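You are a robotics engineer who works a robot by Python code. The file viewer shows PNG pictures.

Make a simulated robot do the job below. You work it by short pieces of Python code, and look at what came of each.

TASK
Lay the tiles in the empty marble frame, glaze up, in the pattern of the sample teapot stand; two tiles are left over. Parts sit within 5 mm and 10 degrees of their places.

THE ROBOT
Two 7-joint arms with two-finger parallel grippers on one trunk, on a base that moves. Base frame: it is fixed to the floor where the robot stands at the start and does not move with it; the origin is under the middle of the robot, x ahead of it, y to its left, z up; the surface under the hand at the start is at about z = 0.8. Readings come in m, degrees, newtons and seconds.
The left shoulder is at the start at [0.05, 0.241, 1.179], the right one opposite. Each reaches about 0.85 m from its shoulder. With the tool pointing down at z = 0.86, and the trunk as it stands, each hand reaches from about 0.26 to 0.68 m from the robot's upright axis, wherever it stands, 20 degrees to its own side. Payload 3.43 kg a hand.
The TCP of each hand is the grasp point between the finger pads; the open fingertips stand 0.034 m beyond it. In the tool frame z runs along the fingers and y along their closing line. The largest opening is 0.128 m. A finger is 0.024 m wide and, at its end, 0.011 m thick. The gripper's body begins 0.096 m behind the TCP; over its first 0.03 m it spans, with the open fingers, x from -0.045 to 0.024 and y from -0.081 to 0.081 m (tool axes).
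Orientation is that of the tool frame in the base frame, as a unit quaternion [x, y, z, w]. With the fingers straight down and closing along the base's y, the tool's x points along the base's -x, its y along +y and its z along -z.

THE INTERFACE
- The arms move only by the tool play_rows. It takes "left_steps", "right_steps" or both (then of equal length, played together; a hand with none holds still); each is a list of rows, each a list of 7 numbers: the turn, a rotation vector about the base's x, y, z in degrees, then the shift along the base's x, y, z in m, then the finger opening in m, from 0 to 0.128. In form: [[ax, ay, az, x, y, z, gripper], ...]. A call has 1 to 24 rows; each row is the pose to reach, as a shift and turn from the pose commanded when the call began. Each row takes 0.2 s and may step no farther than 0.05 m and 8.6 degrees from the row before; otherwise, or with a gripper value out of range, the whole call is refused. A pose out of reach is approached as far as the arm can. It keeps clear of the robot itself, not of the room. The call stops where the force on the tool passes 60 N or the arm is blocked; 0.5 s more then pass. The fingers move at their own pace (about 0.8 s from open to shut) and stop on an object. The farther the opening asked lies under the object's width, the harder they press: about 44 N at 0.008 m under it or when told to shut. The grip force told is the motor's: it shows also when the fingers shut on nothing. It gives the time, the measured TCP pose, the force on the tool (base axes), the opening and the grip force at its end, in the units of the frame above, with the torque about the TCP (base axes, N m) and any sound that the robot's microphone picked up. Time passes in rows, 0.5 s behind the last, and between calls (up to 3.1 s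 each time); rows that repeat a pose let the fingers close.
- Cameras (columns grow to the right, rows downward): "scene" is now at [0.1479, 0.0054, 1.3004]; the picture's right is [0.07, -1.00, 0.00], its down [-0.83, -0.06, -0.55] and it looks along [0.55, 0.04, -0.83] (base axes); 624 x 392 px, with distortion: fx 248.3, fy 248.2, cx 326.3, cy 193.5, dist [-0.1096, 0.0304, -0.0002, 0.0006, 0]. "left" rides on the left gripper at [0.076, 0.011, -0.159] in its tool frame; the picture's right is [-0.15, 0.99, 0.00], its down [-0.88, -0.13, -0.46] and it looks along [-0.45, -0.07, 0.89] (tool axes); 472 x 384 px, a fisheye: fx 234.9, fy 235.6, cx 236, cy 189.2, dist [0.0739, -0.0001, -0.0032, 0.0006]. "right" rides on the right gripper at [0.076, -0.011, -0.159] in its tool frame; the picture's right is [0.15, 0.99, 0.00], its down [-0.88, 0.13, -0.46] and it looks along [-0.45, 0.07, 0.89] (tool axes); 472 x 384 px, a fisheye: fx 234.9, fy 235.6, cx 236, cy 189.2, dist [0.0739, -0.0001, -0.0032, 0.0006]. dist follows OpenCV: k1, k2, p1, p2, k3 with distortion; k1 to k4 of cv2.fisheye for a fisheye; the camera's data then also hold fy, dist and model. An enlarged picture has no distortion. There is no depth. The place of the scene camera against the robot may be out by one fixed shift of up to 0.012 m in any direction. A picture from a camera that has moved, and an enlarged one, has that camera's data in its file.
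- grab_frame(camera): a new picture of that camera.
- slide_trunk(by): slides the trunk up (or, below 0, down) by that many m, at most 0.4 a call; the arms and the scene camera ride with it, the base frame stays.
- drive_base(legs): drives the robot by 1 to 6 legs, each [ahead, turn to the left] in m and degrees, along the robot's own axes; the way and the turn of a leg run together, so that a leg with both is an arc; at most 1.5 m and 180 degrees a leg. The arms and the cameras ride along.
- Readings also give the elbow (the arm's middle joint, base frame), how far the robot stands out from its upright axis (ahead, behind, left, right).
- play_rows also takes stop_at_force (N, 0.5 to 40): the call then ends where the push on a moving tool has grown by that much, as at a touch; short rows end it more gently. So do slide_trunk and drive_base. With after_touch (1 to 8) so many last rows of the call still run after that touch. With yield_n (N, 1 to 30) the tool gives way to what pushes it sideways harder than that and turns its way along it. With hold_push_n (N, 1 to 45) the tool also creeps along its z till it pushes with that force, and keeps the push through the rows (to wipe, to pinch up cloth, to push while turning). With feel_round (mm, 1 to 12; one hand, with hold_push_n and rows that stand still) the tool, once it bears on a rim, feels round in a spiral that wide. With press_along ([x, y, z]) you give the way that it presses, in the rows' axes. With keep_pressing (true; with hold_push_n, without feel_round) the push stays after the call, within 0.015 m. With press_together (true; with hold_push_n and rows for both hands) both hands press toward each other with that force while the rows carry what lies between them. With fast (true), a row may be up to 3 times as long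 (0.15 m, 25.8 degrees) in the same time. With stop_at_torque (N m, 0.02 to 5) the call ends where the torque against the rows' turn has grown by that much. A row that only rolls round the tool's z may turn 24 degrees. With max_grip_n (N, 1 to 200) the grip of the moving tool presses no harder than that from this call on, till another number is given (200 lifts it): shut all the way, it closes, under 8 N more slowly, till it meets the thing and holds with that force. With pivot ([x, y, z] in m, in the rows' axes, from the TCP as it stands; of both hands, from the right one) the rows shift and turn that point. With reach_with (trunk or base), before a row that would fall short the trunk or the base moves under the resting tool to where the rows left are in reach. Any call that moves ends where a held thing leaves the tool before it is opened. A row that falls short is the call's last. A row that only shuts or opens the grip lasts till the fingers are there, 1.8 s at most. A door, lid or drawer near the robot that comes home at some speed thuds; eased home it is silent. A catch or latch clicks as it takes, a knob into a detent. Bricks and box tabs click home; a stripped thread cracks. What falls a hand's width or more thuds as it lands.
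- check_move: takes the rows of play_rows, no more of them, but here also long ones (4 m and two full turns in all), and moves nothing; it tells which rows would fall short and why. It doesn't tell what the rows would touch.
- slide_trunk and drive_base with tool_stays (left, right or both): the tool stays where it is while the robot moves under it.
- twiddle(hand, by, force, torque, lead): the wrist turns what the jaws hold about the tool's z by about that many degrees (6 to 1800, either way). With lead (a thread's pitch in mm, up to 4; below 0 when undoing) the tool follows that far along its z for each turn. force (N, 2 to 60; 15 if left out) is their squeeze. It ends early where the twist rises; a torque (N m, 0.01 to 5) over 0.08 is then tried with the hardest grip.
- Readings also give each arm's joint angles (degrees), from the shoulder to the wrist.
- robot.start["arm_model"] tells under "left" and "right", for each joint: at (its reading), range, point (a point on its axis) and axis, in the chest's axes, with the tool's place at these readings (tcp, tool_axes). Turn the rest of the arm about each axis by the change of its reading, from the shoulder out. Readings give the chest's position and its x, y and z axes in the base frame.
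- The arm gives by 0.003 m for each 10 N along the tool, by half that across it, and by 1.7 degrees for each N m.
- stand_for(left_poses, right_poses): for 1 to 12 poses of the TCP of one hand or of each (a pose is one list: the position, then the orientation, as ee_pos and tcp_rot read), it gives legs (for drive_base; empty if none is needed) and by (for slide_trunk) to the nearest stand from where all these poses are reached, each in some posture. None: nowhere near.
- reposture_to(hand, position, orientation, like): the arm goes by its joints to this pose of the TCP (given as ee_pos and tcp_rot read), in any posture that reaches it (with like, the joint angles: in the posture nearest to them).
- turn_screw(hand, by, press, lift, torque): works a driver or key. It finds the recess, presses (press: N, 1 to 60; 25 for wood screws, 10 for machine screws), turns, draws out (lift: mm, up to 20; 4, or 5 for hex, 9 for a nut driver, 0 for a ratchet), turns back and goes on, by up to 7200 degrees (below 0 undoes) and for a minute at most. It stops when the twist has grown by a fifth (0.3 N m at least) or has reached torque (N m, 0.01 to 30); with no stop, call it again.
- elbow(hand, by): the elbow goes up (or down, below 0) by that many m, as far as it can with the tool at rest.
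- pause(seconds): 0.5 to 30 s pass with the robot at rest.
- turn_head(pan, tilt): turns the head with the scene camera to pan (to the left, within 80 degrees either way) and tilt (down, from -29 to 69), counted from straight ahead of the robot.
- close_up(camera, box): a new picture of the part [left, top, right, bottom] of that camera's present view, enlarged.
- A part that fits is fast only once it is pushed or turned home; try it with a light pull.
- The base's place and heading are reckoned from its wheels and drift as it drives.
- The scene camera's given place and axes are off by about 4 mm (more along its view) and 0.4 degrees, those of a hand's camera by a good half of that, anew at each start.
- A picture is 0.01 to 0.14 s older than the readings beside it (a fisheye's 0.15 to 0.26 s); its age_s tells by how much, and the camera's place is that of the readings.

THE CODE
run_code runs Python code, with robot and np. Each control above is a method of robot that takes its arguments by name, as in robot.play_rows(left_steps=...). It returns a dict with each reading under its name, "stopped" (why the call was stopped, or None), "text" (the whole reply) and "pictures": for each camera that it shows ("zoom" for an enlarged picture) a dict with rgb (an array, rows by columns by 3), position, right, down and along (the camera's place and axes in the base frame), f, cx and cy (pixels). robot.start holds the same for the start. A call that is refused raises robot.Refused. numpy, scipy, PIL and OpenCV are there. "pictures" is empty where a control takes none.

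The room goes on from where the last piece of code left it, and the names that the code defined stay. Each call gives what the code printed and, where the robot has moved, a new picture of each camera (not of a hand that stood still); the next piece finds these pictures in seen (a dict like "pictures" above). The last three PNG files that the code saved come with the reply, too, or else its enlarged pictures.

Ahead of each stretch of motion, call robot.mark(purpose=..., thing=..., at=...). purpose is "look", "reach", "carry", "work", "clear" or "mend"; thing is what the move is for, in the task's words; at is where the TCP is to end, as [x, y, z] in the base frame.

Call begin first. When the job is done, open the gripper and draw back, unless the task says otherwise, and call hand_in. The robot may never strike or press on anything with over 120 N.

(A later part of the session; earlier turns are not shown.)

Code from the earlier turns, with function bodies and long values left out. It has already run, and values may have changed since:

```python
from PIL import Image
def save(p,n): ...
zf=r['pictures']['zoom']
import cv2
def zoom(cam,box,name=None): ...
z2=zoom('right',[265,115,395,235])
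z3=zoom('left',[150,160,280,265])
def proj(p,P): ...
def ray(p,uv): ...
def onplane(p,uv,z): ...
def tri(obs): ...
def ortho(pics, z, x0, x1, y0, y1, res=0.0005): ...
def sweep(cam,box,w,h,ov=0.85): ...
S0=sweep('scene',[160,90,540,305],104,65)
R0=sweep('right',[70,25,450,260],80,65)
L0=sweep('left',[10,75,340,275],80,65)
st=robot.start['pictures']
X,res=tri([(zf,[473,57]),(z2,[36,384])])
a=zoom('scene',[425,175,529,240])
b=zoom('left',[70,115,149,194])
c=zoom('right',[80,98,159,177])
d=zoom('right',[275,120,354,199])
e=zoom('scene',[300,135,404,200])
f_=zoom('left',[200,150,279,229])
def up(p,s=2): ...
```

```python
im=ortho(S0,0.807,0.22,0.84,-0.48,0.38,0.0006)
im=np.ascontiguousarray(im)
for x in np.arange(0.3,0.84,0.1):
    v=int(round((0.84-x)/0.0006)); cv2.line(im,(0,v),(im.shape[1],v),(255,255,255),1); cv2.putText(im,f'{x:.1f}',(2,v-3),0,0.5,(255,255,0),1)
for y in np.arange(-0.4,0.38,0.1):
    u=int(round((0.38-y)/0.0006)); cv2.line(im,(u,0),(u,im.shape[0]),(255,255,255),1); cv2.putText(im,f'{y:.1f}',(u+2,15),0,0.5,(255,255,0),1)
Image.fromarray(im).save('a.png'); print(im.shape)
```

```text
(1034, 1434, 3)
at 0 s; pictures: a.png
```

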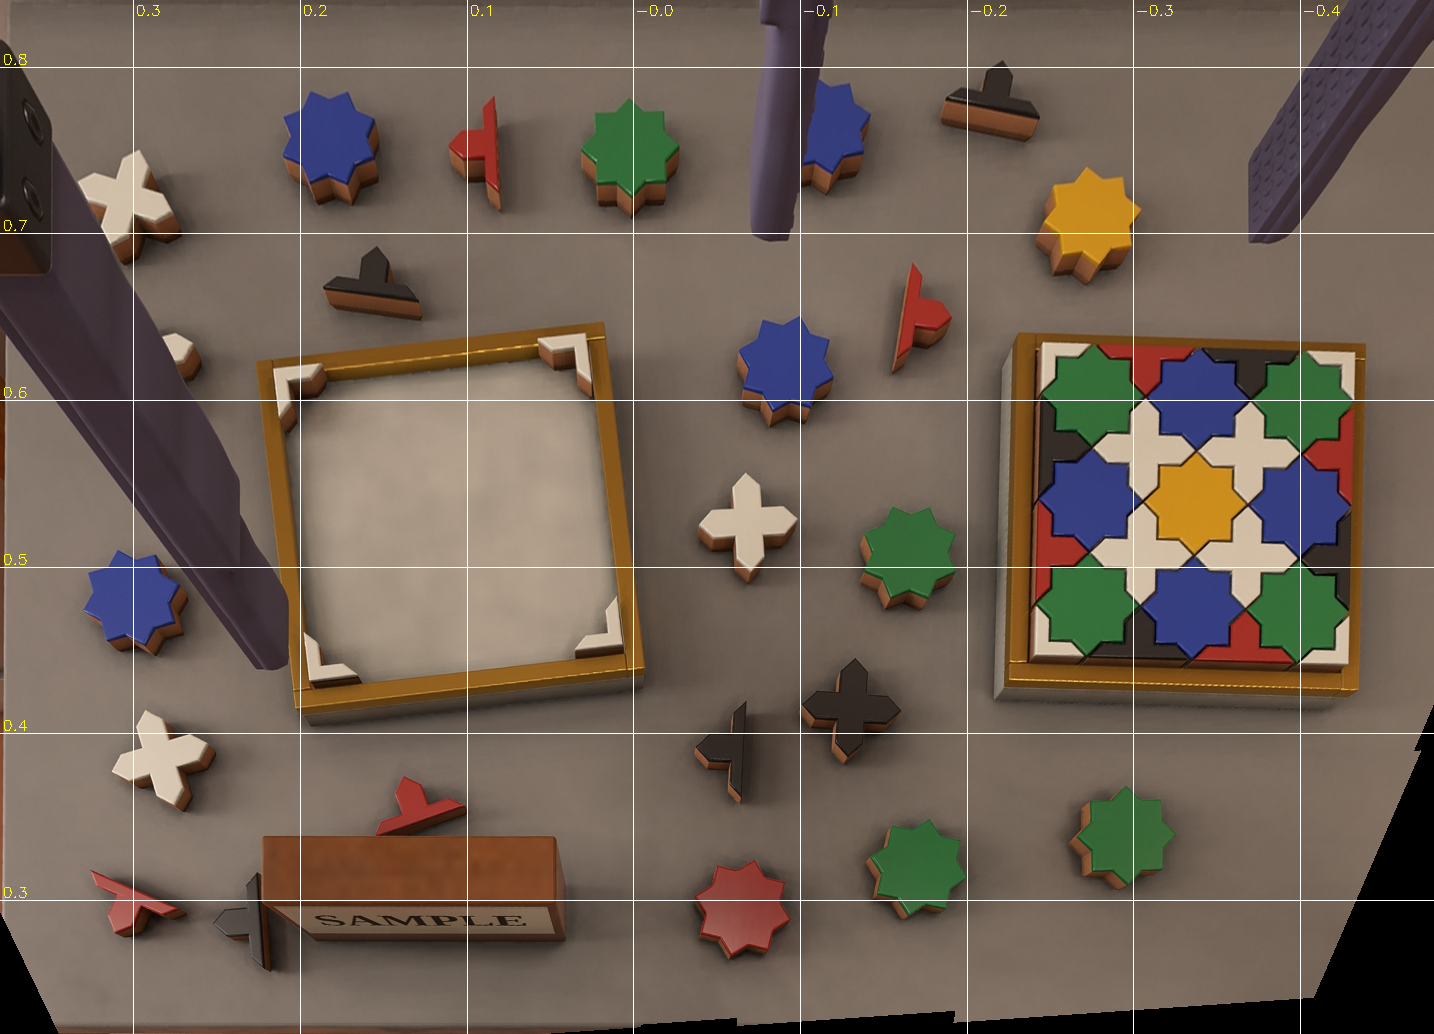

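```python
src = r'''
import numpy as np, cv2
from scipy.optimize import least_squares
from scipy.spatial.transform import Rotation as Rot
from scipy.ndimage import gaussian_filter1d
from PIL import Image
SH=dict(p=0.060,d=0.0005,tg=0.0006)
def rot2(a):
    c,s=np.cos(np.radians(a)),np.sin(np.radians(a)); return np.array([[c,-s],[s,c]])
def nominal(kind,p):
    h=p/2; w=h-h/np.sqrt(2)
    if kind=='star':
        V=[]
        for k in range(16):
            r=h if k%2==0 else h*np.cos(np.pi/4)/np.cos(np.pi/8)
            V.append([r*np.cos(k*np.pi/8),r*np.sin(k*np.pi/8)])
    elif kind=='cross':
        V=[]
        for k in range(4):
            for q in ([h-w,-w],[h,0],[h-w,w],[w,w]): V.append(rot2(90*k)@np.array(q))
    elif kind=='half':  # stem along +x, origin in the middle of the long side
        V=[[0,-h],[w,-(h-w)],[w,-w],[h-w,-w],[h,0],[h-w,w],[w,w],[w,h-w],[0,h]]
    elif kind=='corner':
        V=[[0,0],[h,0],[h-w,w],[w,w],[w,h-w],[0,h]]
    return np.array(V,float)
def lines(kind,p,d):
    V=nominal(kind,p); E=np.roll(V,-1,0)-V; E/=np.linalg.norm(E,axis=1,keepdims=True)
    N=np.stack([E[:,1],-E[:,0]],1); c=(N*V).sum(1)-d
    return N,c
def poly(kind,p=None,d=None):
    p=SH['p'] if p is None else p; d=SH['d'] if d is None else d
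    N,c=lines(kind,p,d); n=len(c)
    return np.array([np.linalg.solve(np.array([N[i-1],N[i]]),[c[i-1],c[i]]) for i in range(n)])
def samples(kind,step=0.0012,skip=0.0013):
    V=poly(kind); N,c=lines(kind,SH['p'],SH['d']); P=[];I=[]
    for i in range(len(V)):
        a,b=V[i],V[(i+1)%len(V)]; L=np.linalg.norm(b-a); n=max(2,int((L-2*skip)/step)+1)
        for t in np.linspace(skip,L-skip,n): P.append(a+(b-a)*t/L); I.append(i)
    I=np.array(I); return np.array(P),N[I],I
def pose3(x,y,z,a,tx=0,ty=0):
    T=np.eye(4); T[:3,:3]=(Rot.from_rotvec([np.radians(tx),np.radians(ty),0])*Rot.from_euler('z',a,degrees=True)).as_matrix(); T[:3,3]=[x,y,z]; return T
def camT(p):
    R=np.stack([p['right'],p['down'],p['along']],1); U,_,Vt=np.linalg.svd(R); T=np.eye(4); T[:3,:3]=U@Vt; T[:3,3]=p['position']; return T
def dT(v):
    T=np.eye(4); T[:3,:3]=Rot.from_rotvec(np.radians(v[3:6])).as_matrix(); T[:3,3]=np.array(v[:3])*1e-3; return T
CAL={'scene':np.zeros(6),'left':np.zeros(6),'right':np.zeros(6)}
class View:
    def __init__(s,cam,pics,rd=None):
        s.cam=cam; s.pics=list(pics); s.T0=camT(pics[0]); s.rd=rd; s.adj=np.eye(4); s.lab={}
    def T(s): return s.adj@s.T0@dT(CAL[s.cam])
    def tocam(s,P):
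        T=s.T(); return (np.asarray(P)-T[:3,3])@T[:3,:3]
    def sample(s,P,lab=False,group=False):
        C=s.tocam(P); n=C[...,:2]/C[...,2:]; out=np.zeros(P.shape[:-1]+(3,),np.float32); best=np.zeros(P.shape[:-1])
        for k,p in enumerate(s.pics):
            u=(n[...,0]*p['f']+p['cx']).astype(np.float32); v=(n[...,1]*p['f']+p['cy']).astype(np.float32); h,w=p['rgb'].shape[:2]
            m=np.minimum(np.minimum(u,w-1-u),np.minimum(v,h-1-v))-1
            if group: m=np.repeat(m.min(1,keepdims=True),m.shape[1],1)
            m=np.where(m>0,np.minimum(m,25)*p['f']+m,0)
            kk=m>best
            if not kk.any(): continue
            if lab:
                if k not in s.lab: s.lab[k]=cv2.cvtColor(p['rgb'].astype(np.float32)/255,cv2.COLOR_RGB2Lab)
                im=s.lab[k]
            else: im=p['rgb']
            r=cv2.remap(im,u,v,cv2.INTER_LINEAR); out[kk]=r[kk]; best[kk]=m[kk]
        return out,best>0
    def ortho(s,z,x0,x1,y0,y1,res,lab=False):
        xs=x1-res*np.arange(int(round((x1-x0)/res))); ys=y1-res*np.arange(int(round((y1-y0)/res)))
        X,Y=np.meshgrid(xs,ys,indexing='ij'); o,ok=s.sample(np.stack([X,Y,np.full_like(X,z)],-1),lab)
        return o if lab else np.ascontiguousarray(o.astype(np.uint8))
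WL={'white':(1,.7,.7),'black':(1,1.3,1.3),'red':(.6,1,1),'green':(.35,1,.7),'blue':(.35,.7,1),'yellow':(.7,.7,1)}
def colok(col,q):
    L,a,b=q[...,0],q[...,1],q[...,2]
    if col=='white': return (L>68)&(np.hypot(a,b)<24)
    if col=='black': return (L<50)&(np.hypot(a,b)<11)
    if col=='red': return (a>24)&(b<a*1.0)
    if col=='green': return a<-12
    if col=='blue': return b<-12
    if col=='yellow': return (b>42)&(L>50)
def tw(T,P2): return P2@T[:3,:2].T+T[:3,3]
def edges(v,kind,col,T,L=0.001,ming=3.0,occl=None):
    P,N,I=samples(kind); st=0.00005; ss=np.arange(-L-0.0009,L+0.0005,st)
    Q=P[:,None,:]+N[:,None,:]*ss[None,:,None]; W=tw(T,Q)
    lab,ok=v.sample(W,True,True); ok=ok.all(1)
    dist=np.linalg.norm(v.T()[:3,3]-T[:3,3]); px=dist/max(p['f'] for p in v.pics)
    g=gaussian_filter1d(lab*np.array(WL[col],np.float32),max(0.8*px/st,1.5),axis=1,order=1,mode='nearest'); g=np.linalg.norm(g,axis=2)*px/st
    k0=int(round(0.0007/st)); cin=np.roll(colok(col,lab),k0,1)
    gg=g*(np.abs(ss)<=L)*cin*np.exp(-0.5*(ss/(1.2*L))**2)
    j=gg.argmax(1); r=np.arange(len(j)); j=np.clip(j,1,len(ss)-2)
    a,b,c=g[r,j-1],g[r,j],g[r,j+1]; ok&=(gg[r,j]>0)&(b>ming)&(b>=a)&(b>=c)
    sub=np.clip(0.5*(a-c)/(a-2*b+c-1e-9),-.5,.5); s=ss[j]+sub*st
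    E=tw(T,P+N*s[:,None])
    if occl is not None: ok&=~occl(E)
    C=v.tocam(E); C/=np.linalg.norm(C,axis=1,keepdims=True)
    return dict(v=v,kind=kind,col=col,rays=C[ok],I=I[ok],n=len(ok))
def eres(e,T,Tc=None,p=None,d=None,tg=None):
    p=SH['p'] if p is None else p; d=SH['d'] if d is None else d; tg=SH['tg'] if tg is None else tg
    Tc=e['v'].T() if Tc is None else Tc
    M=np.linalg.inv(T)@Tc; o=M[:3,3]; D=e['rays']@M[:3,:3].T
    N,c=lines(e['kind'],p,d); N=N[e['I']]; c=c[e['I']]
    Q=o[:2]+D[:,:2]*(-o[2]/D[:,2])[:,None]
    face=np.maximum((N*D[:,:2]).sum(1)/D[:,2],0)
    return ((N*Q).sum(1)-c-tg*face)*1e3
def coarse(v,kind,col,x,y,z,a,rng=0.015,arng=25):
    res=0.0005; H=0.034+rng
    lab=v.ortho(z,x-H,x+H,y-H,y+H,res,True); m=colok(col,lab).astype(np.float32)
    if col=='black': m=m*np.clip((48-lab[...,0])/14,0,1)*(lab[...,0]>1)
    best=(-1e9,); n=int(round(0.034/res))
    for da in np.arange(-arng,arng+.1,2):
        def ras(d):
            V=poly(kind,d=d)@rot2(a+da).T; t=np.zeros((2*n+1,2*n+1),np.uint8)
            cv2.fillPoly(t,[np.round(np.stack([n-V[:,1]/res,n-V[:,0]/res],1)*16).astype(np.int32)],1,shift=4); return t.astype(np.float32)
        i=ras(SH['d']+0.0002); t=i-0.8*(ras(-0.002)-i)
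        c=cv2.matchTemplate(m.astype(np.float32),t,cv2.TM_CCORR); k=np.unravel_index(c.argmax(),c.shape)
        if c[k]/i.sum()>best[0]: best=(c[k]/i.sum(),x+H-(k[0]+n)*res,y+H-(k[1]+n)*res,a+da)
    return best
def fit(v,kind,col,x,y,z,a,Ls=(0.002,0.001,0.0006),freez=False,tilt=False,occl=None):
    q=np.array([x*1e3,y*1e3,a,z*1e3,0,0]); idx=[0,1,2]+([3] if freez else [])+([4,5] if tilt else [])
    mk=lambda q: pose3(q[0]*1e-3,q[1]*1e-3,q[3]*1e-3,q[2],q[4],q[5])
    for L in Ls:
        e=edges(v,kind,col,mk(q),L,occl=occl)
        if len(e['I'])<12: return None
        def f(u):
            qq=q.copy(); qq[idx]=u; return eres(e,mk(qq))
        s=least_squares(f,q[idx],loss='cauchy',f_scale=max(0.1,L*150)); q[idx]=s.x
    r=s.fun; inl=np.abs(r)<0.35
    return dict(x=q[0]*1e-3,y=q[1]*1e-3,z=q[3]*1e-3,a=q[2],tx=q[4],ty=q[5],T=mk(q),e=e,rms=float(np.sqrt((r[inl]**2).mean())) if inl.any() else 9,frac=inl.sum()/e['n'],mean=float(r[inl].mean()) if inl.any() else 9)
def show(v,z,x0,x1,y0,y1,res,items=(),eds=()):
    im=v.ortho(z,x0,x1,y0,y1,res); o=v.T()[:3,3]
    def px(P):
        P=o+(P-o)*((z-o[2])/(P[:,2]-o[2]))[:,None]; return np.stack([(y1-P[:,1])/res,(x1-P[:,0])/res],1)
    for it in items:
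        col=it[2] if len(it)>2 else (0,255,255)
        cv2.polylines(im,[np.round(px(tw(it[1],poly(it[0])))*16).astype(np.int32)],True,col,1,cv2.LINE_AA,4)
    for e in eds:
        for u in px(o+e['rays']@v.T()[:3,:3].T): cv2.circle(im,(int(round(u[0])),int(round(u[1]))),1,(255,0,255),-1)
    return im
'''
open('vis.py','w').write(src); exec(src)
TILES={'B1':('star','blue',0.757,0.182,22),'B2':('star','blue',0.765,-0.115,10),'B3':('star','blue',0.622,-0.092,28),'B4':('star','blue',0.484,0.303,18),
'G1':('star','green',0.753,0.002,0),'G2':('star','green',0.509,-0.166,22),'G3':('star','green',0.32,-0.171,-8),'G4':('star','green',0.34,-0.297,0),
'Y':('star','yellow',0.712,-0.276,8),'RS':('star','red',0.295,-0.066,-12),
'W1':('cross','white',0.722,0.305,-15),'W2':('cross','white',0.622,0.293,-20),'W3':('cross','white',0.385,0.283,18),'W4':('cross','white',0.529,-0.069,3),'KC':('cross','black',0.416,-0.131,-2),
'R1':('half','red',0.753,0.082,90),'R2':('half','red',0.652,-0.162,-100),'R3':('half','red',0.348,0.128,20),'R4':('half','red',0.305,0.298,156),
'K1':('half','black',0.665,0.156,-9),'K2':('half','black',0.775,-0.215,-9),'K3':('half','black',0.39,-0.067,88),'K4':('half','black',0.289,0.223,92)}
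VS=View('scene',S0); VR=View('right',R0); VL=View('left',L0)
F0={}
for v in (VS,VR,VL):
    for n,(k,c,x,y,a) in TILES.items():
        b=coarse(v,k,c,x,y,0.807,a,0.018,24 if k!='cross' else 44)
        if b[0]<0.35: continue
        f=fit(v,k,c,b[1],b[2],0.807,b[3])
        if f is None: continue
        F0[v.cam,n]=f
        print(v.cam,n,'%.2f'%b[0],'%.4f %.4f %.1f rms %.2f frac %.2f mean %.2f'%(f['x'],f['y'],f['a'],f['rms'],f['frac'],f['mean']))
Image.fromarray(show(VS,0.807,0.25,0.81,-0.34,0.35,0.0005,[(TILES[n][0],f['T']) for (c,n),f in F0.items() if c=='scene'])).save('a.png')
```

```text
scene B3 0.95 0.6223 -0.0918 29.8 rms 0.04 frac 0.15 mean 0.01
scene B4 0.95 0.4818 0.3021 15.3 rms 0.02 frac 0.12 mean -0.00
scene G2 0.96 0.5091 -0.1661 21.9 rms 0.04 frac 0.20 mean 0.00
scene G3 0.97 0.3205 -0.1713 -12.6 rms 0.04 frac 0.18 mean 0.00
scene G4 0.96 0.3392 -0.2962 2.2 rms 0.03 frac 0.12 mean 0.00
scene Y 0.97 0.7113 -0.2754 6.9 rms 0.04 frac 0.11 mean 0.00
scene RS 0.97 0.2958 -0.0658 -13.8 rms 0.04 frac 0.23 mean -0.00
scene W1 0.96 0.7226 0.3055 -17.5 rms 0.04 frac 0.06 mean -0.01
scene W3 0.97 0.3863 0.2848 16.3 rms 0.05 frac 0.19 mean -0.01
scene W4 0.97 0.5275 -0.0688 3.3 rms 0.05 frac 0.31 mean -0.00
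scene KC 0.81 0.4161 -0.1308 -4.3 rms 0.08 frac 0.32 mean 0.01
scene R2 0.91 0.6552 -0.1620 -99.0 rms 0.07 frac 0.10 mean -0.04
scene R3 0.94 0.3471 0.1286 19.0 rms 0.13 frac 0.26 mean -0.08
scene R4 0.96 0.3074 0.2996 156.4 rms 0.04 frac 0.54 mean 0.00
scene K1 0.78 0.6640 0.1581 -8.6 rms 0.06 frac 0.11 mean -0.00
scene K2 0.73 0.7755 -0.2157 -11.2 rms 0.04 frac 0.17 mean -0.01
scene K3 0.64 0.3911 -0.0668 87.2 rms 0.10 frac 0.29 mean -0.03
scene K4 0.79 0.2886 0.2231 93.7 rms 0.08 frac 0.21 mean 0.01
right B3 0.97 0.6261 -0.0929 28.6 rms 0.03 frac 0.35 mean 0.00
right G2 0.99 0.5132 -0.1660 21.5 rms 0.04 frac 0.38 mean -0.00
right G3 0.95 0.3261 -0.1706 -12.4 rms 0.06 frac 0.66 mean 0.05
right G4 0.98 0.3449 -0.2937 1.2 rms 0.05 frac 0.43 mean 0.02
right RS 0.99 0.3018 -0.0660 -13.9 rms 0.05 frac 0.50 mean 0.02
right W2 0.45 0.6309 0.2899 14.6 rms 0.04 frac 0.12 mean -0.01
right W3 0.96 0.3910 0.2800 16.6 rms 0.08 frac 0.17 mean -0.03
right W4 0.96 0.5312 -0.0699 3.2 rms 0.08 frac 0.44 mean -0.04
right R2 0.94 0.6581 -0.1629 -99.3 rms 0.06 frac 0.36 mean -0.01
right R3 0.95 0.3525 0.1257 19.3 rms 0.08 frac 0.28 mean -0.03
right K1 0.73 0.6672 0.1547 -7.9 rms 0.05 frac 0.18 mean 0.01
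right K3 0.64 0.3973 -0.0667 87.0 rms 0.04 frac 0.46 mean -0.00
left B4 0.97 0.4922 0.2887 15.7 rms 0.04 frac 0.33 mean 0.01
left RS 0.97 0.3090 -0.0738 -13.8 rms 0.07 frac 0.13 mean -0.02
left W3 0.96 0.3971 0.2714 16.8 rms 0.11 frac 0.53 mean -0.05
left KC 0.83 0.4284 -0.1385 -4.3 rms 0.06 frac 0.22 mean 0.01
left R3 0.96 0.3592 0.1178 19.5 rms 0.06 frac 0.32 mean -0.02
left R4 0.95 0.3194 0.2853 156.5 rms 0.09 frac 0.37 mean -0.06
left K3 0.72 0.4034 -0.0751 87.1 rms 0.08 frac 0.23 mean -0.02
left K4 0.67 0.3008 0.2115 94.1 rms 0.06 frac 0.46 mean -0.02
at 0 s; pictures: a.png
```

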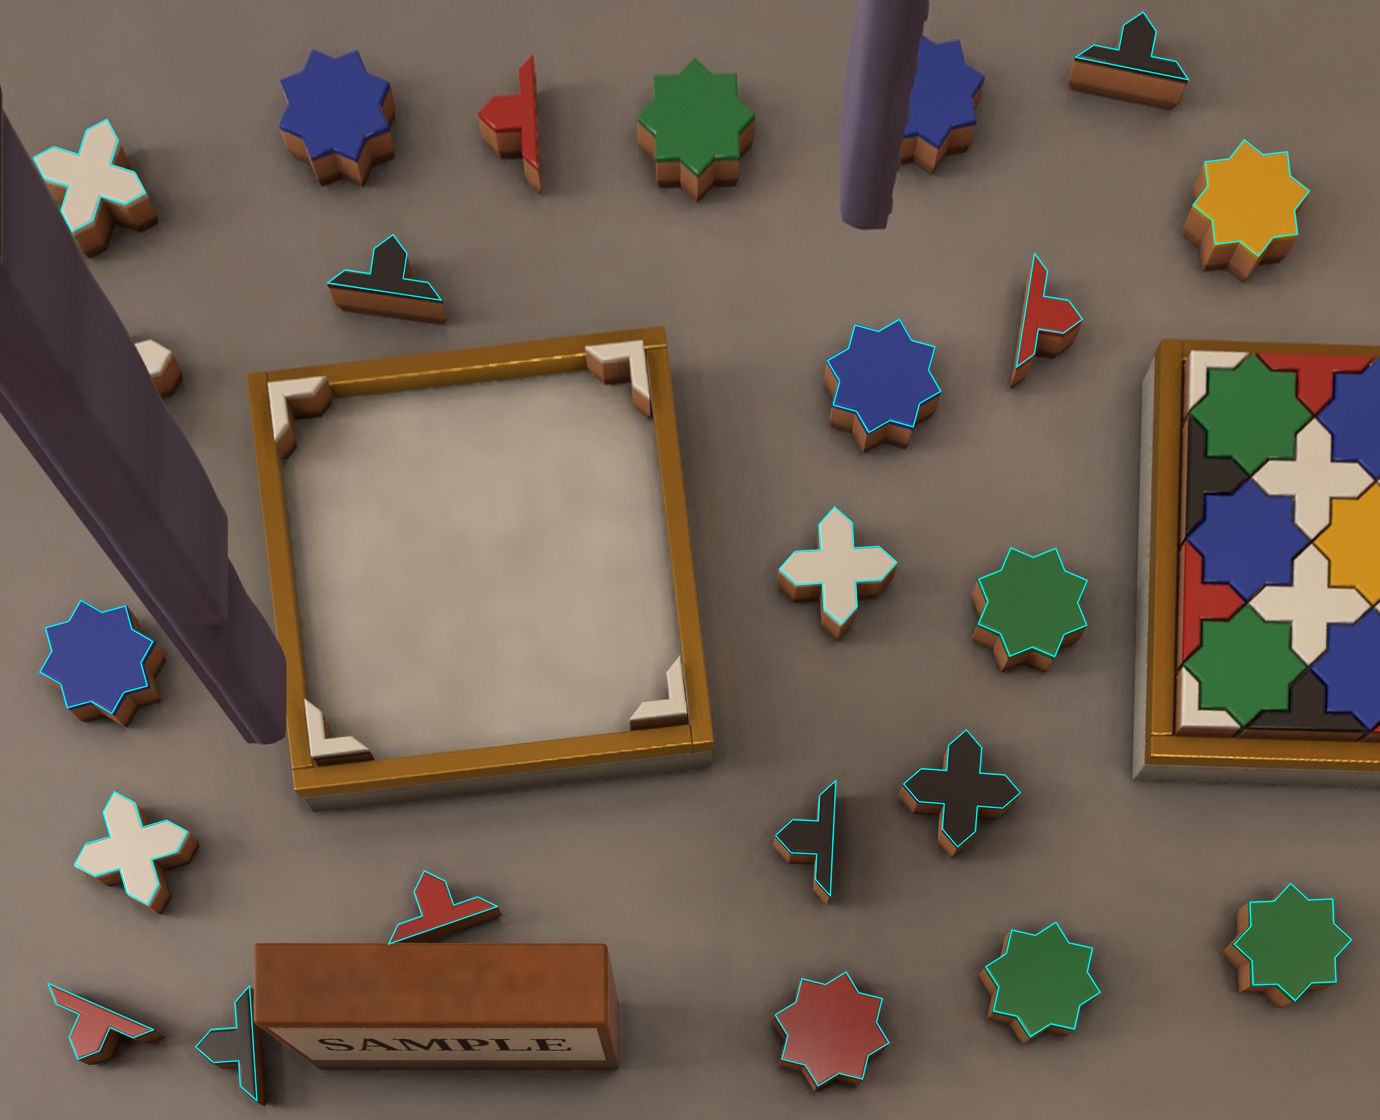

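```python
src=src.replace("gg=g*(np.abs(ss)<=L)*cin*","gg=g*(g>=np.roll(g,1,1))*(g>=np.roll(g,-1,1))*(np.abs(ss)<=L)*cin*")
open('vis.py','w').write(src); exec(src)
VS=View('scene',S0); VR=View('right',R0); VL=View('left',L0)
F0={}
for v in (VS,VR,VL):
    for n,(k,c,x,y,a) in TILES.items():
        b=coarse(v,k,c,x,y,0.807,a,0.018,24 if k!='cross' else 44)
        if b[0]<0.35: continue
        f=fit(v,k,c,b[1],b[2],0.807,b[3])
        if f is None: continue
        F0[v.cam,n]=f
        print(v.cam,n,'%.2f'%b[0],'%.4f %.4f %.1f rms %.2f frac %.2f mean %.2f'%(f['x'],f['y'],f['a'],f['rms'],f['frac'],f['mean']))
# fingertips
MOUNT={}
def toolT(rd,h):
    T=np.eye(4); T[:3,:3]=Rot.from_quat(rd[h+'_tcp_rot']).as_matrix(); T[:3,3]=rd[h+'_ee_pos']; return T
ims=[]; FZ={}
for h in ('left','right'):
    T=toolT(robot.start,h); MOUNT[h]=np.linalg.inv(T)@camT(st[h]); print(MOUNT[h].round(4))
    row=[]
    for sg in (-1,1):
        P=np.array([[x,sg*0.064,0.034] for x in(-0.012,0.012)])@T[:3,:3].T+T[:3,3]
        c=proj(st[h],P).mean(0); z=zoom(h,[c[0]-39,c[1]-30,c[0]+40,c[1]+49]); FZ[h,sg]=z
        im=up(z); 
        for u in proj(z,P): cv2.circle(im,(int(u[0]*2+.5),int(u[1]*2+.5)),3,(0,255,255),-1)
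        print(h,sg,proj(z,P)*2+.5)
        row.append(im[150:750,170:770])
    ims.append(np.hstack(row))
Image.fromarray(np.vstack(ims)).save('a.png')
```

```text
scene B1 0.94 0.7577 0.1831 21.2 rms 0.19 frac 0.92 mean 0.16
scene B2 0.68 0.7659 -0.1137 11.6 rms 0.09 frac 0.59 mean 0.03
scene B3 0.95 0.6225 -0.0918 28.7 rms 0.16 frac 0.75 mean 0.11
scene B4 0.95 0.4816 0.3014 17.1 rms 0.13 frac 0.61 mean 0.07
scene G1 0.96 0.7516 0.0023 1.7 rms 0.19 frac 0.88 mean 0.15
scene G2 0.96 0.5090 -0.1662 21.9 rms 0.11 frac 0.58 mean 0.07
scene G3 0.97 0.3197 -0.1707 -12.3 rms 0.14 frac 0.48 mean 0.07
scene G4 0.96 0.3390 -0.2960 2.8 rms 0.12 frac 0.48 mean 0.05
scene Y 0.97 0.7113 -0.2755 7.2 rms 0.19 frac 0.94 mean -0.03
scene RS 0.97 0.2957 -0.0658 -13.8 rms 0.13 frac 0.51 mean 0.04
scene W1 0.96 0.7229 0.3054 -17.4 rms 0.15 frac 0.56 mean -0.08
scene W3 0.97 0.3863 0.2848 16.4 rms 0.12 frac 0.71 mean 0.02
scene W4 0.97 0.5274 -0.0688 3.4 rms 0.17 frac 0.95 mean 0.01
scene KC 0.81 0.4156 -0.1308 -4.3 rms 0.18 frac 0.57 mean 0.12
scene R1 0.93 0.7550 0.0818 92.5 rms 0.13 frac 0.90 mean -0.08
scene R2 0.91 0.6548 -0.1619 -99.0 rms 0.11 frac 0.91 mean 0.00
scene R3 0.94 0.3473 0.1285 19.1 rms 0.13 frac 0.81 mean -0.05
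scene R4 0.96 0.3074 0.2996 156.3 rms 0.11 frac 0.92 mean 0.00
scene K1 0.78 0.6630 0.1576 -7.8 rms 0.13 frac 0.68 mean 0.06
scene K2 0.73 0.7756 -0.2155 -11.6 rms 0.11 frac 0.64 mean -0.03
scene K3 0.64 0.3908 -0.0665 86.7 rms 0.15 frac 0.54 mean 0.09
scene K4 0.79 0.2885 0.2230 94.0 rms 0.15 frac 0.72 mean -0.01
right B3 0.97 0.6260 -0.0929 28.7 rms 0.17 frac 0.88 mean 0.12
right B4 0.97 0.4862 0.2971 15.3 rms 0.16 frac 0.81 mean 0.11
right G2 0.99 0.5131 -0.1660 21.6 rms 0.11 frac 1.00 mean 0.08
right G3 0.95 0.3261 -0.1705 -12.4 rms 0.06 frac 1.00 mean 0.06
right G4 0.98 0.3449 -0.2936 1.1 rms 0.10 frac 1.00 mean 0.09
right Y 0.52 0.7024 -0.2744 24.0 rms 0.16 frac 0.06 mean 0.02
right RS 0.99 0.3019 -0.0660 -13.9 rms 0.14 frac 1.00 mean 0.11
right W2 0.45 0.6309 0.2900 14.7 rms 0.13 frac 0.35 mean -0.05
right W3 0.96 0.3910 0.2799 16.5 rms 0.17 frac 0.84 mean -0.08
right W4 0.96 0.5311 -0.0699 3.1 rms 0.12 frac 0.99 mean -0.05
right R2 0.94 0.6583 -0.1629 -99.3 rms 0.15 frac 0.85 mean -0.09
right R3 0.95 0.3525 0.1256 19.3 rms 0.12 frac 0.79 mean -0.08
right R4 0.85 0.3129 0.2940 156.3 rms 0.14 frac 0.62 mean -0.05
right K1 0.73 0.6668 0.1544 -8.0 rms 0.12 frac 0.54 mean 0.04
right K3 0.64 0.3969 -0.0672 85.4 rms 0.17 frac 0.42 mean -0.06
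left B4 0.97 0.4922 0.2888 15.7 rms 0.10 frac 0.66 mean 0.06
left G3 0.97 0.3336 -0.1788 -12.3 rms 0.16 frac 0.69 mean 0.09
left G4 0.95 0.3526 -0.3016 1.2 rms 0.13 frac 0.63 mean 0.07
left RS 0.97 0.3090 -0.0738 -13.9 rms 0.13 frac 0.91 mean 0.06
left W3 0.96 0.3970 0.2714 16.8 rms 0.13 frac 0.93 mean -0.03
left KC 0.83 0.4284 -0.1384 -4.3 rms 0.15 frac 0.68 mean 0.10
left R3 0.96 0.3592 0.1178 19.5 rms 0.13 frac 0.83 mean -0.08
left R4 0.95 0.3194 0.2853 156.4 rms 0.12 frac 0.91 mean -0.09
left K3 0.72 0.4032 -0.0749 86.9 rms 0.12 frac 0.66 mean 0.03
left K4 0.67 0.3007 0.2115 94.1 rms 0.07 frac 0.56 mean -0.03
[[-0.1471 -0.8806 -0.4504  0.0761]
 [ 0.9891 -0.1314 -0.0661  0.0121]
 [-0.001  -0.4552  0.8904 -0.1608]
 [ 0.      0.      0.      1.    ]]
left -1 [[537.53338944 503.04306381]
 [455.60892817 241.1799695 ]]
left 1 [[447.80575937 532.20840425]
 [444.91935276 251.59042767]]
[[ 1.471e-01 -8.801e-01 -4.514e-01  7.640e-02]
 [ 9.891e-01  1.307e-01  6.730e-02 -1.240e-02]
 [-3.000e-04 -4.564e-01  8.898e-01 -1.595e-01]
 [ 0.000e+00  0.000e+00  0.000e+00  1.000e+00]]
right -1 [[503.19186015 528.06465452]
 [505.76570577 246.83698906]]
right 1 [[409.20019723 509.98862579]
 [491.70938616 247.47603489]]
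at 0 s; pictures: a.png
```

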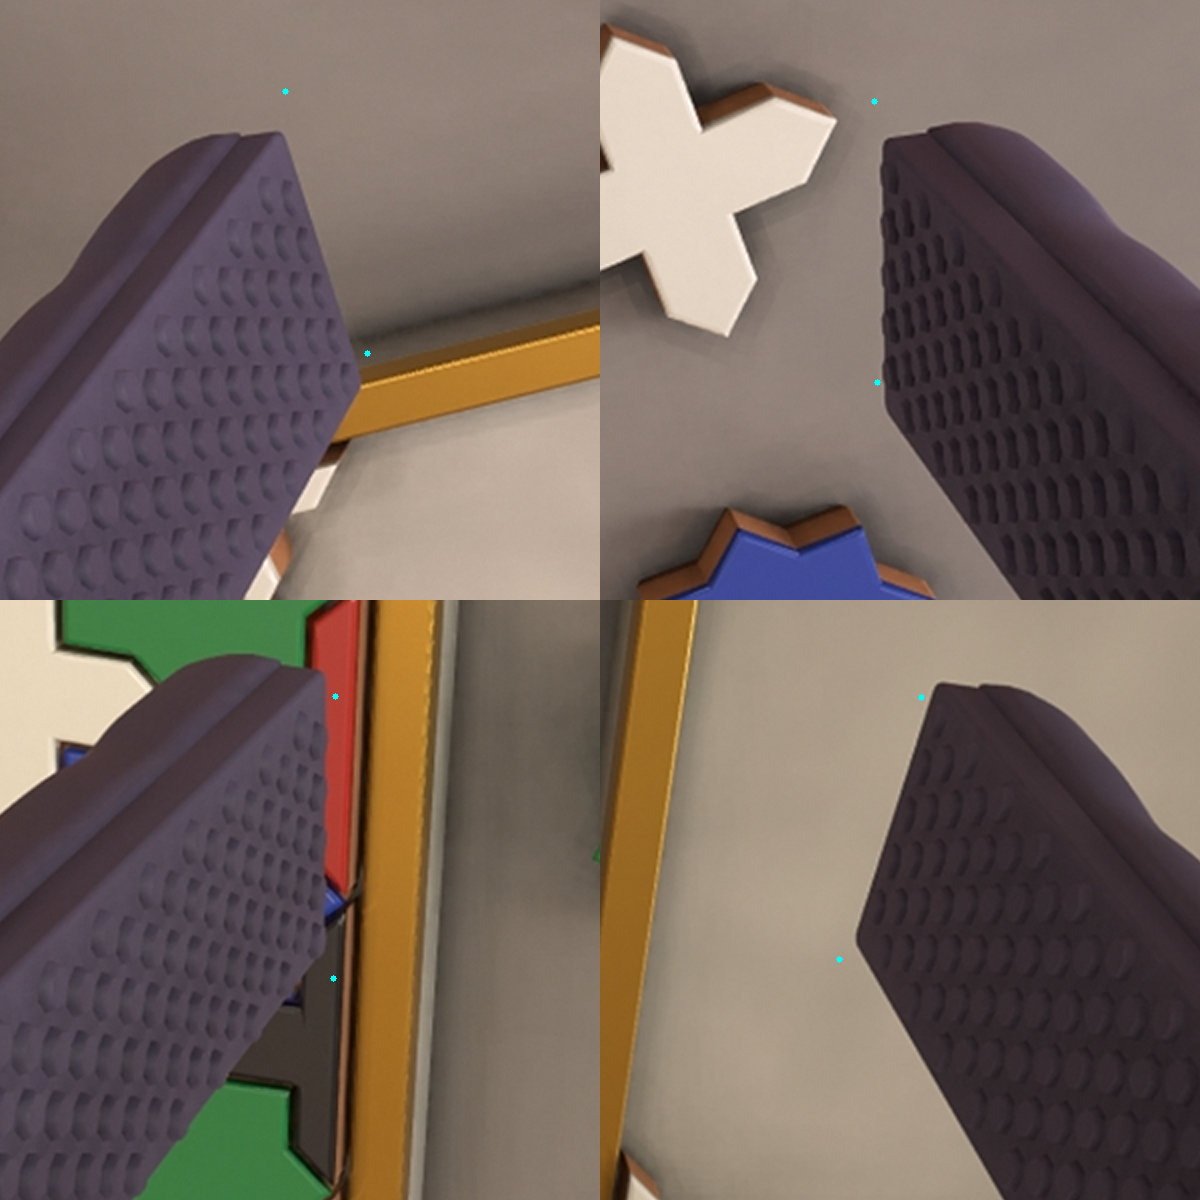

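```python
FT={('left',-1):[(532,538),(454,281)],('left',1):[(454,558),(454,290)],('right',-1):[(497,498),(494,221)],('right',1):[(425,491),(509,232)]}
FT={k:(np.array(v,float)-0.5)/2 for k,v in FT.items()}
# corner pieces of the empty frame, and sample tiles
C0={}
FR0=(0.525,0.103,6.3)
for v,off in ((VS,(0,0)),(VR,(0.004,-0.002)),(VL,(0.011,-0.011))):
    for k in range(4):
        o=np.array(FR0[:2])+off+rot2(FR0[2]+90*k)@np.array([-0.09,-0.09])
        b=coarse(v,'corner','white',o[0],o[1],0.817,FR0[2]+90*k,0.012,2)
        f=fit(v,'corner','white',b[1],b[2],0.817,b[3])
        if f and f['frac']>0.4 and b[0]>0.5: C0[v.cam,k]=f
        if f: print(v.cam,k,'%.2f'%b[0],'%.4f %.4f %.1f rms %.2f frac %.2f mean %.2f'%(f['x'],f['y'],f['a'],f['rms'],f['frac'],f['mean']))
SM={}
for v,off in ((VS,(0,0)),(VR,(0.004,0.001)),(VL,(0.011,-0.005))):
    for i in (-1,0,1):
        for j in (-1,0,1):
            col='yellow' if i==j==0 else 'green' if i*j else 'blue'
            o=np.array([0.531,-0.331])+off+rot2(-1.7)@np.array([i,j])*0.06
            b=coarse(v,'star',col,o[0],o[1],0.817,-1.7,0.012,2)
            f=fit(v,'star',col,b[1],b[2],0.817,b[3])
            if f and f['frac']>0.5 and b[0]>0.7: SM[v.cam,i,j]=f; print(v.cam,i,j,'%.2f'%b[0],'%.4f %.4f %.1f rms %.2f frac %.2f mean %.2f'%(f['x'],f['y'],f['a'],f['rms'],f['frac'],f['mean']))
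Image.fromarray(show(VR,0.817,0.41,0.65,-0.44,0.22,0.0004,[('corner',f['T']) for (c,n),f in C0.items() if c=='right']+[('star',f['T']) for (c,i,j),f in SM.items() if c=='right'])).save('a.png')
```

```text
scene 0 0.92 0.4474 0.0063 6.8 rms 0.12 frac 1.00 mean -0.07
scene 1 0.90 0.6308 0.0278 96.4 rms 0.08 frac 0.87 mean -0.04
scene 2 0.87 0.6099 0.2127 186.7 rms 0.09 frac 0.62 mean -0.05
scene 3 0.88 0.4262 0.1914 276.6 rms 0.09 frac 0.77 mean 0.00
right 0 0.93 0.4499 0.0055 6.7 rms 0.11 frac 0.94 mean -0.06
right 1 0.91 0.6327 0.0268 96.6 rms 0.10 frac 0.85 mean -0.02
right 3 0.87 0.4287 0.1889 276.8 rms 0.11 frac 0.86 mean -0.03
left 0 0.24 0.4584 -0.0051 6.9 rms 0.12 frac 0.36 mean 0.01
left 2 0.22 0.6201 0.2000 186.8 rms 0.08 frac 0.27 mean -0.01
left 3 0.93 0.4364 0.1781 276.8 rms 0.13 frac 0.95 mean -0.09
scene -1 -1 0.95 0.4671 -0.3910 -1.1 rms 0.14 frac 0.55 mean 0.06
scene -1 0 0.94 0.4693 -0.3283 -1.6 rms 0.16 frac 0.70 mean 0.10
scene -1 1 0.94 0.4712 -0.2664 -1.5 rms 0.16 frac 0.61 mean 0.08
scene 0 0 0.98 0.5308 -0.3302 -1.7 rms 0.14 frac 0.79 mean 0.09
scene 0 1 0.94 0.5330 -0.2680 -2.0 rms 0.14 frac 0.59 mean 0.06
scene 1 -1 0.95 0.5906 -0.3932 -1.8 rms 0.14 frac 0.77 mean 0.02
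scene 1 0 0.94 0.5922 -0.3311 -2.1 rms 0.19 frac 0.70 mean 0.14
scene 1 1 0.95 0.5945 -0.2702 -1.2 rms 0.17 frac 0.71 mean 0.13
right -1 -1 0.97 0.4699 -0.3868 -1.8 rms 0.16 frac 0.75 mean 0.12
right -1 0 0.96 0.4717 -0.3254 -1.5 rms 0.16 frac 0.66 mean 0.12
right -1 1 0.93 0.4731 -0.2644 -1.7 rms 0.13 frac 0.63 mean 0.09
right 0 -1 0.96 0.5304 -0.3883 -1.8 rms 0.14 frac 0.56 mean 0.08
left -1 -1 0.94 0.4802 -0.4008 -1.9 rms 0.16 frac 0.85 mean 0.13
left -1 0 0.92 0.4823 -0.3387 -1.5 rms 0.12 frac 0.74 mean 0.07
left -1 1 0.93 0.4836 -0.2761 -2.2 rms 0.17 frac 0.66 mean 0.08
left 0 -1 0.92 0.5417 -0.4029 -1.4 rms 0.15 frac 0.89 mean 0.09
left 0 0 0.97 0.5438 -0.3412 -1.7 rms 0.12 frac 0.80 mean 0.00
left 0 1 0.92 0.5455 -0.2790 -3.5 rms 0.16 frac 0.67 mean 0.10
left 1 -1 0.93 0.6040 -0.4049 -2.9 rms 0.17 frac 0.91 mean 0.02
left 1 0 0.84 0.6049 -0.3436 -1.2 rms 0.14 frac 0.51 mean 0.01
at 0 s; pictures: a.png
```

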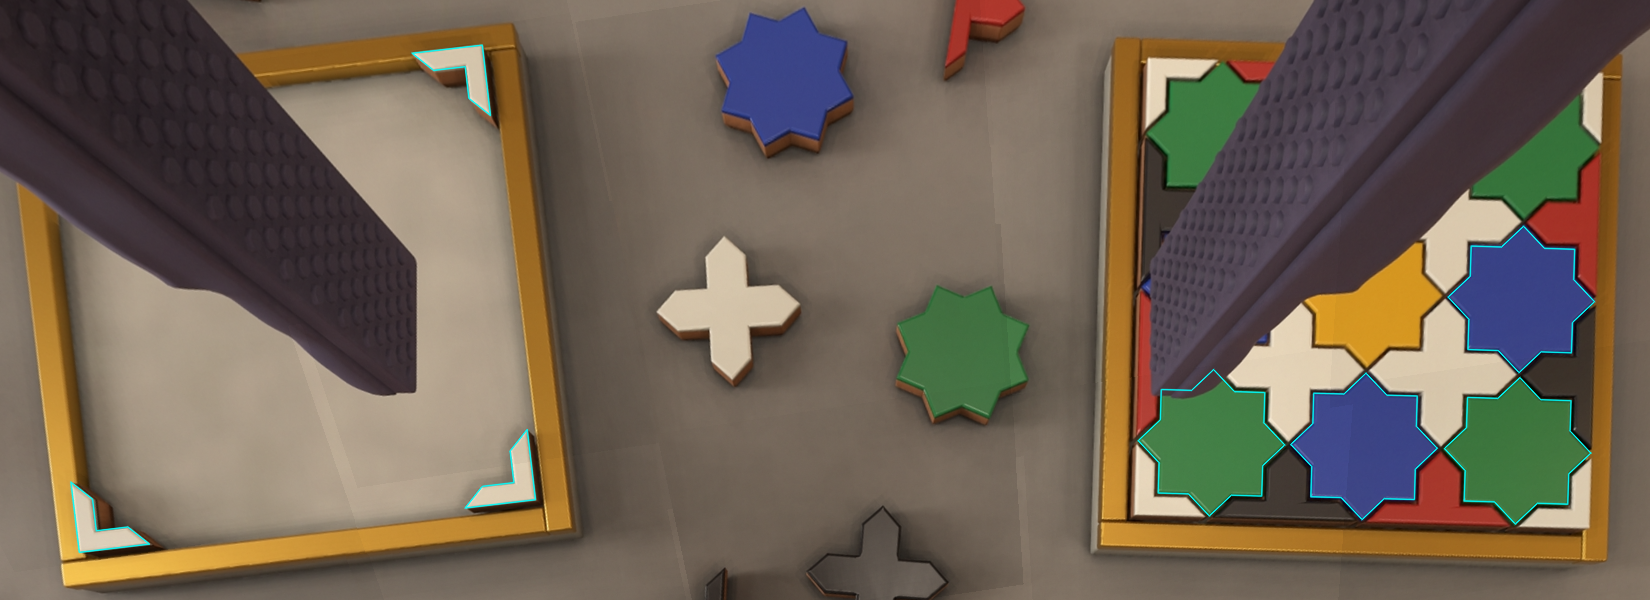

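```python
from scipy.sparse import lil_matrix
SH.update(p=0.0612,d=0.0007,tg=0.0009)
MN={h:None for h in ('left','right')}
for h,sg in (('left',1),('right',-1)):
    M=MOUNT[h].copy(); M[:3,3]=[0.0763,sg*0.0116,-0.1595]; MN[h]=M
obs=[]  # (objkey, edges)
P0={}
for (c,n),f in F0.items():
    if f['frac']>0.4: obs.append([('t',n),f]); 
for (c,k),f in C0.items(): obs.append([('c',k),f])
for (c,i,j),f in SM.items(): obs.append([('s',i,j),f])
for o in obs:
    f=o[1]; e=f['e']; f2=fit(e['v'],e['kind'],e['col'],f['x'],f['y'],f['z'],f['a'],Ls=(0.001,0.0007)); o[1]=f2; P0.setdefault(o[0],f2)
def BA0():
    keys=list(P0); x0=[807,817,61.2,0.7,0.9,0,12,34]+[0]*18
    for k in keys: x0+=[P0[k]['x']*1e3,P0[k]['y']*1e3,P0[k]['a']]
    x0=np.array(x0,float); cams=['scene','left','right']
    def res(x,parts=False):
        out=[]
        for k,f in obs:
            e=f['e']; i=26+3*keys.index(k); ci=8+6*cams.index(e['v'].cam)
            T=pose3(x[i]*1e-3,x[i+1]*1e-3,(x[0] if k[0]=='t' else x[1])*1e-3,x[i+2])
            r=eres(e,T,e['v'].T0@dT(x[ci:ci+6]),x[2]*1e-3,x[3]*1e-3,x[4]*1e-3)/0.15
            out.append(np.sign(r)*np.sqrt(2*np.log1p(r*r/2))*0.3)
        for (h,sg),uv in FT.items():
            ci=8+6*cams.index(h); M=np.linalg.inv(MN[h]@dT(x[ci:ci+6])); z=FZ[h,sg]
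            P=np.array([[s*x[6],sg*(64+x[5]),x[7]] for s in(-1,1)])*1e-3@M[:3,:3].T+M[:3,3]
            out.append(((P[:,:2]/P[:,2:]*z['f']+[z['cx'],z['cy']])-uv).ravel()/1.5)
        out.append(x[8:26]/np.array([8,8,8,.4,.4,.4]+[2.5,2.5,2.5,.3,.3,.3]*2)); out.append([x[5]/0.7,(x[6]-12)/0.5,(x[7]-34)/0.7])
        return out if parts else np.concatenate(out)
    s=least_squares(res,x0,x_scale='jac',max_nfev=40); return s,keys,res
s,keys,res=BA0(); x=s.x; sd=np.sqrt(np.diag(np.linalg.inv(s.jac.T@s.jac)))
np.set_printoptions(precision=3,suppress=True,linewidth=160)
print(x[:8],sd[:8]); print(x[8:26].reshape(3,6)); print(sd[8:26].reshape(3,6))
for i,k in enumerate(keys): print(k,x[26+3*i:29+3*i])
print(res(x,True)[-6:])
```

```text
[811.357 825.641  60.427   0.748   0.248   0.375  11.66   33.855] [1.159 1.166 0.08  0.021 0.04  0.439 0.118 0.675]
[[ 3.554 -2.517 13.426  0.344  0.284 -0.066]
 [ 0.274 -1.214 -0.286  0.263  0.004  0.2  ]
 [ 0.098  2.029  1.565  0.113 -0.283 -0.112]]
[[0.286 0.443 1.391 0.024 0.034 0.032]
 [0.164 0.335 1.371 0.026 0.026 0.035]
 [0.155 0.35  1.369 0.036 0.028 0.035]]
('t', 'B1') [757.411 173.025  21.697]
('t', 'B2') [ 766.098 -117.136   11.595]
('t', 'B3') [624.418 -95.427  28.739]
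('t', 'B4') [485.944 287.992  15.449]
('t', 'G1') [751.995  -3.931   1.685]
('t', 'G2') [ 513.201 -167.587   21.6  ]
('t', 'G3') [ 328.233 -172.024  -12.444]
('t', 'G4') [ 346.794 -294.115    1.166]
('t', 'Y') [ 712.583 -276.027    6.999]
('t', 'RS') [304.412 -68.723 -13.962]
('t', 'W1') [721.997 292.32  -17.395]
('t', 'W3') [392.496 271.391  16.544]
('t', 'W4') [531.031 -72.668   3.135]
('t', 'KC') [ 421.867 -132.892   -4.435]
('t', 'R1') [754.631  73.875  92.444]
('t', 'R2') [ 656.812 -164.23   -99.13 ]
('t', 'R3') [354.311 119.817  19.259]
('t', 'R4') [316.178 285.535 156.185]
('t', 'K1') [664.177 148.663  -8.586]
('t', 'K2') [ 776.16  -217.49   -11.413]
('t', 'K3') [397.329 -70.456  86.76 ]
('t', 'K4') [297.424 211.203  94.172]
('c', 0) [449.395   0.376   6.781]
('c', 1) [628.392  21.199  96.607]
('c', 2) [607.521 200.306 186.801]
('c', 3) [428.595 179.552 276.659]
('s', -1, -1) [ 469.251 -383.826   -1.663]
('s', -1, 0) [ 471.087 -323.769   -1.638]
('s', -1, 1) [ 472.884 -263.587   -1.684]
('s', 0, 0) [ 531.106 -325.554   -1.733]
('s', 0, 1) [ 532.96  -265.376   -1.82 ]
('s', 1, -1) [ 589.372 -387.548   -2.001]
('s', 1, 0) [ 591.181 -327.285   -1.853]
('s', 1, 1) [ 593.074 -267.409   -1.728]
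('s', 0, -1) [ 529.313 -385.646   -1.668]
[array([ 0.089,  0.007, -0.795,  1.041]), array([ 1.321,  0.696,  0.139, -0.763]), array([-0.468,  0.426,  1.212,  0.517]), array([-0.229, -1.071, -1.081, -0.983]), array([ 0.444, -0.315,  1.678,  0.859,  0.711, -0.166,  0.109, -0.486, -0.114,  0.877,  0.014,  0.668,  0.039,  0.812,  0.626,  0.376, -0.944, -0.375]), [np.float64(0.5352310206400042), np.float64(-0.6796416752176988), np.float64(-0.2069163315090959)]]
at 0 s; pictures: none, as the robot has not moved
```

```python
xb=x.copy()
for i,c in enumerate(['scene','left','right']): CAL[c]=xb[8+6*i:14+6*i].copy()
SH.update(p=0.0603,d=0.00072,tg=0.0003)
ZT=0.8115; ZF=0.8258
POS={k[1]:np.array([xb[26+3*i]*1e-3,xb[27+3*i]*1e-3,xb[28+3*i]]) for i,k in enumerate(keys) if k[0]=='t'}
POS['W2']=np.array([0.622,0.282,14.6])
cs=np.array([xb[26+3*i:29+3*i] for i,k in enumerate(keys) if k[0]=='c']); FR=np.array([cs[:,0].mean()*1e-3,cs[:,1].mean()*1e-3,6.65]); print(FR)
def sideview(v,a,b,z0,z1,res=0.0001):
    a=np.array(a);b=np.array(b); L=np.linalg.norm(b-a); t=np.arange(-0.006,L+0.006,res); zs=np.arange(z1,z0,-res)
    P=np.zeros((len(zs),len(t),3)); P[...,:2]=a+(b-a)/L*t[None,:,None]; P[...,2]=zs[:,None]
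    im=np.ascontiguousarray(v.sample(P)[0].astype(np.uint8))
    for z in np.arange(np.ceil(z0*200)/200,z1,0.005):
        r=int(round((z1-z)/res)); cv2.line(im,(0,r),(25,r),(0,255,255),1); cv2.putText(im,'%d'%round(z*1e3),(28,r+4),0,0.4,(0,255,255),1)
    return im
def tp(n,pts): return POS[n][:2]+np.array(pts)@rot2(POS[n][2]).T
V=poly('half')
a,b=tp('K1',[V[-1],V[0]]); i1=sideview(VS,a,b,0.79,0.835)
fp=lambda pts: FR[:2]+np.array(pts)@rot2(FR[2]).T
a,b=fp([[0.0905,-0.035],[0.0905,-0.0925]]); i2=sideview(VS,a,b,0.79,0.835)
a,b=fp([[-0.1005,-0.045],[-0.1005,-0.1025]]); i3=sideview(VS,a,b,0.79,0.835)
a,b=fp([[0.0815,-0.035],[0.0815,-0.0925]]); i4=sideview(VS,a,b,0.79,0.835)
w=min(i.shape[1] for i in(i1,i2,i3,i4))
Image.fromarray(np.vstack([np.hstack([i1[:,:w],i2[:,:w]]),np.hstack([i3[:,:w],i4[:,:w]])])).save('a.png')
Image.fromarray(np.hstack([show(v,0.87,0.25,0.38,0.0,0.26,0.0005) for v in (VS,VR,VL)])).save('b.png')
def quat(yaw): return (Rot.from_euler('z',yaw,degrees=True)*Rot.from_quat([0,1,0,0])).as_quat().tolist()
print(robot.stand_for(left_poses=[[0.757,0.173,0.84]+quat(0),[0.755,0.074,0.84]+quat(0),[0.722,0.292,0.84]+quat(0)],right_poses=[[0.785,-0.217,0.84]+quat(0),[0.766,-0.117,0.84]+quat(0),[0.752,0.0,0.84]+quat(0)])['text'])
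zb=zoom('left',[30,0,260,100]); Image.fromarray(up(zb)).save('c.png')
```

```text
[0.528 0.1   6.65 ]
legs: None
by: None
at 0 s; pictures: scene, a.png, b.png, c.png
```

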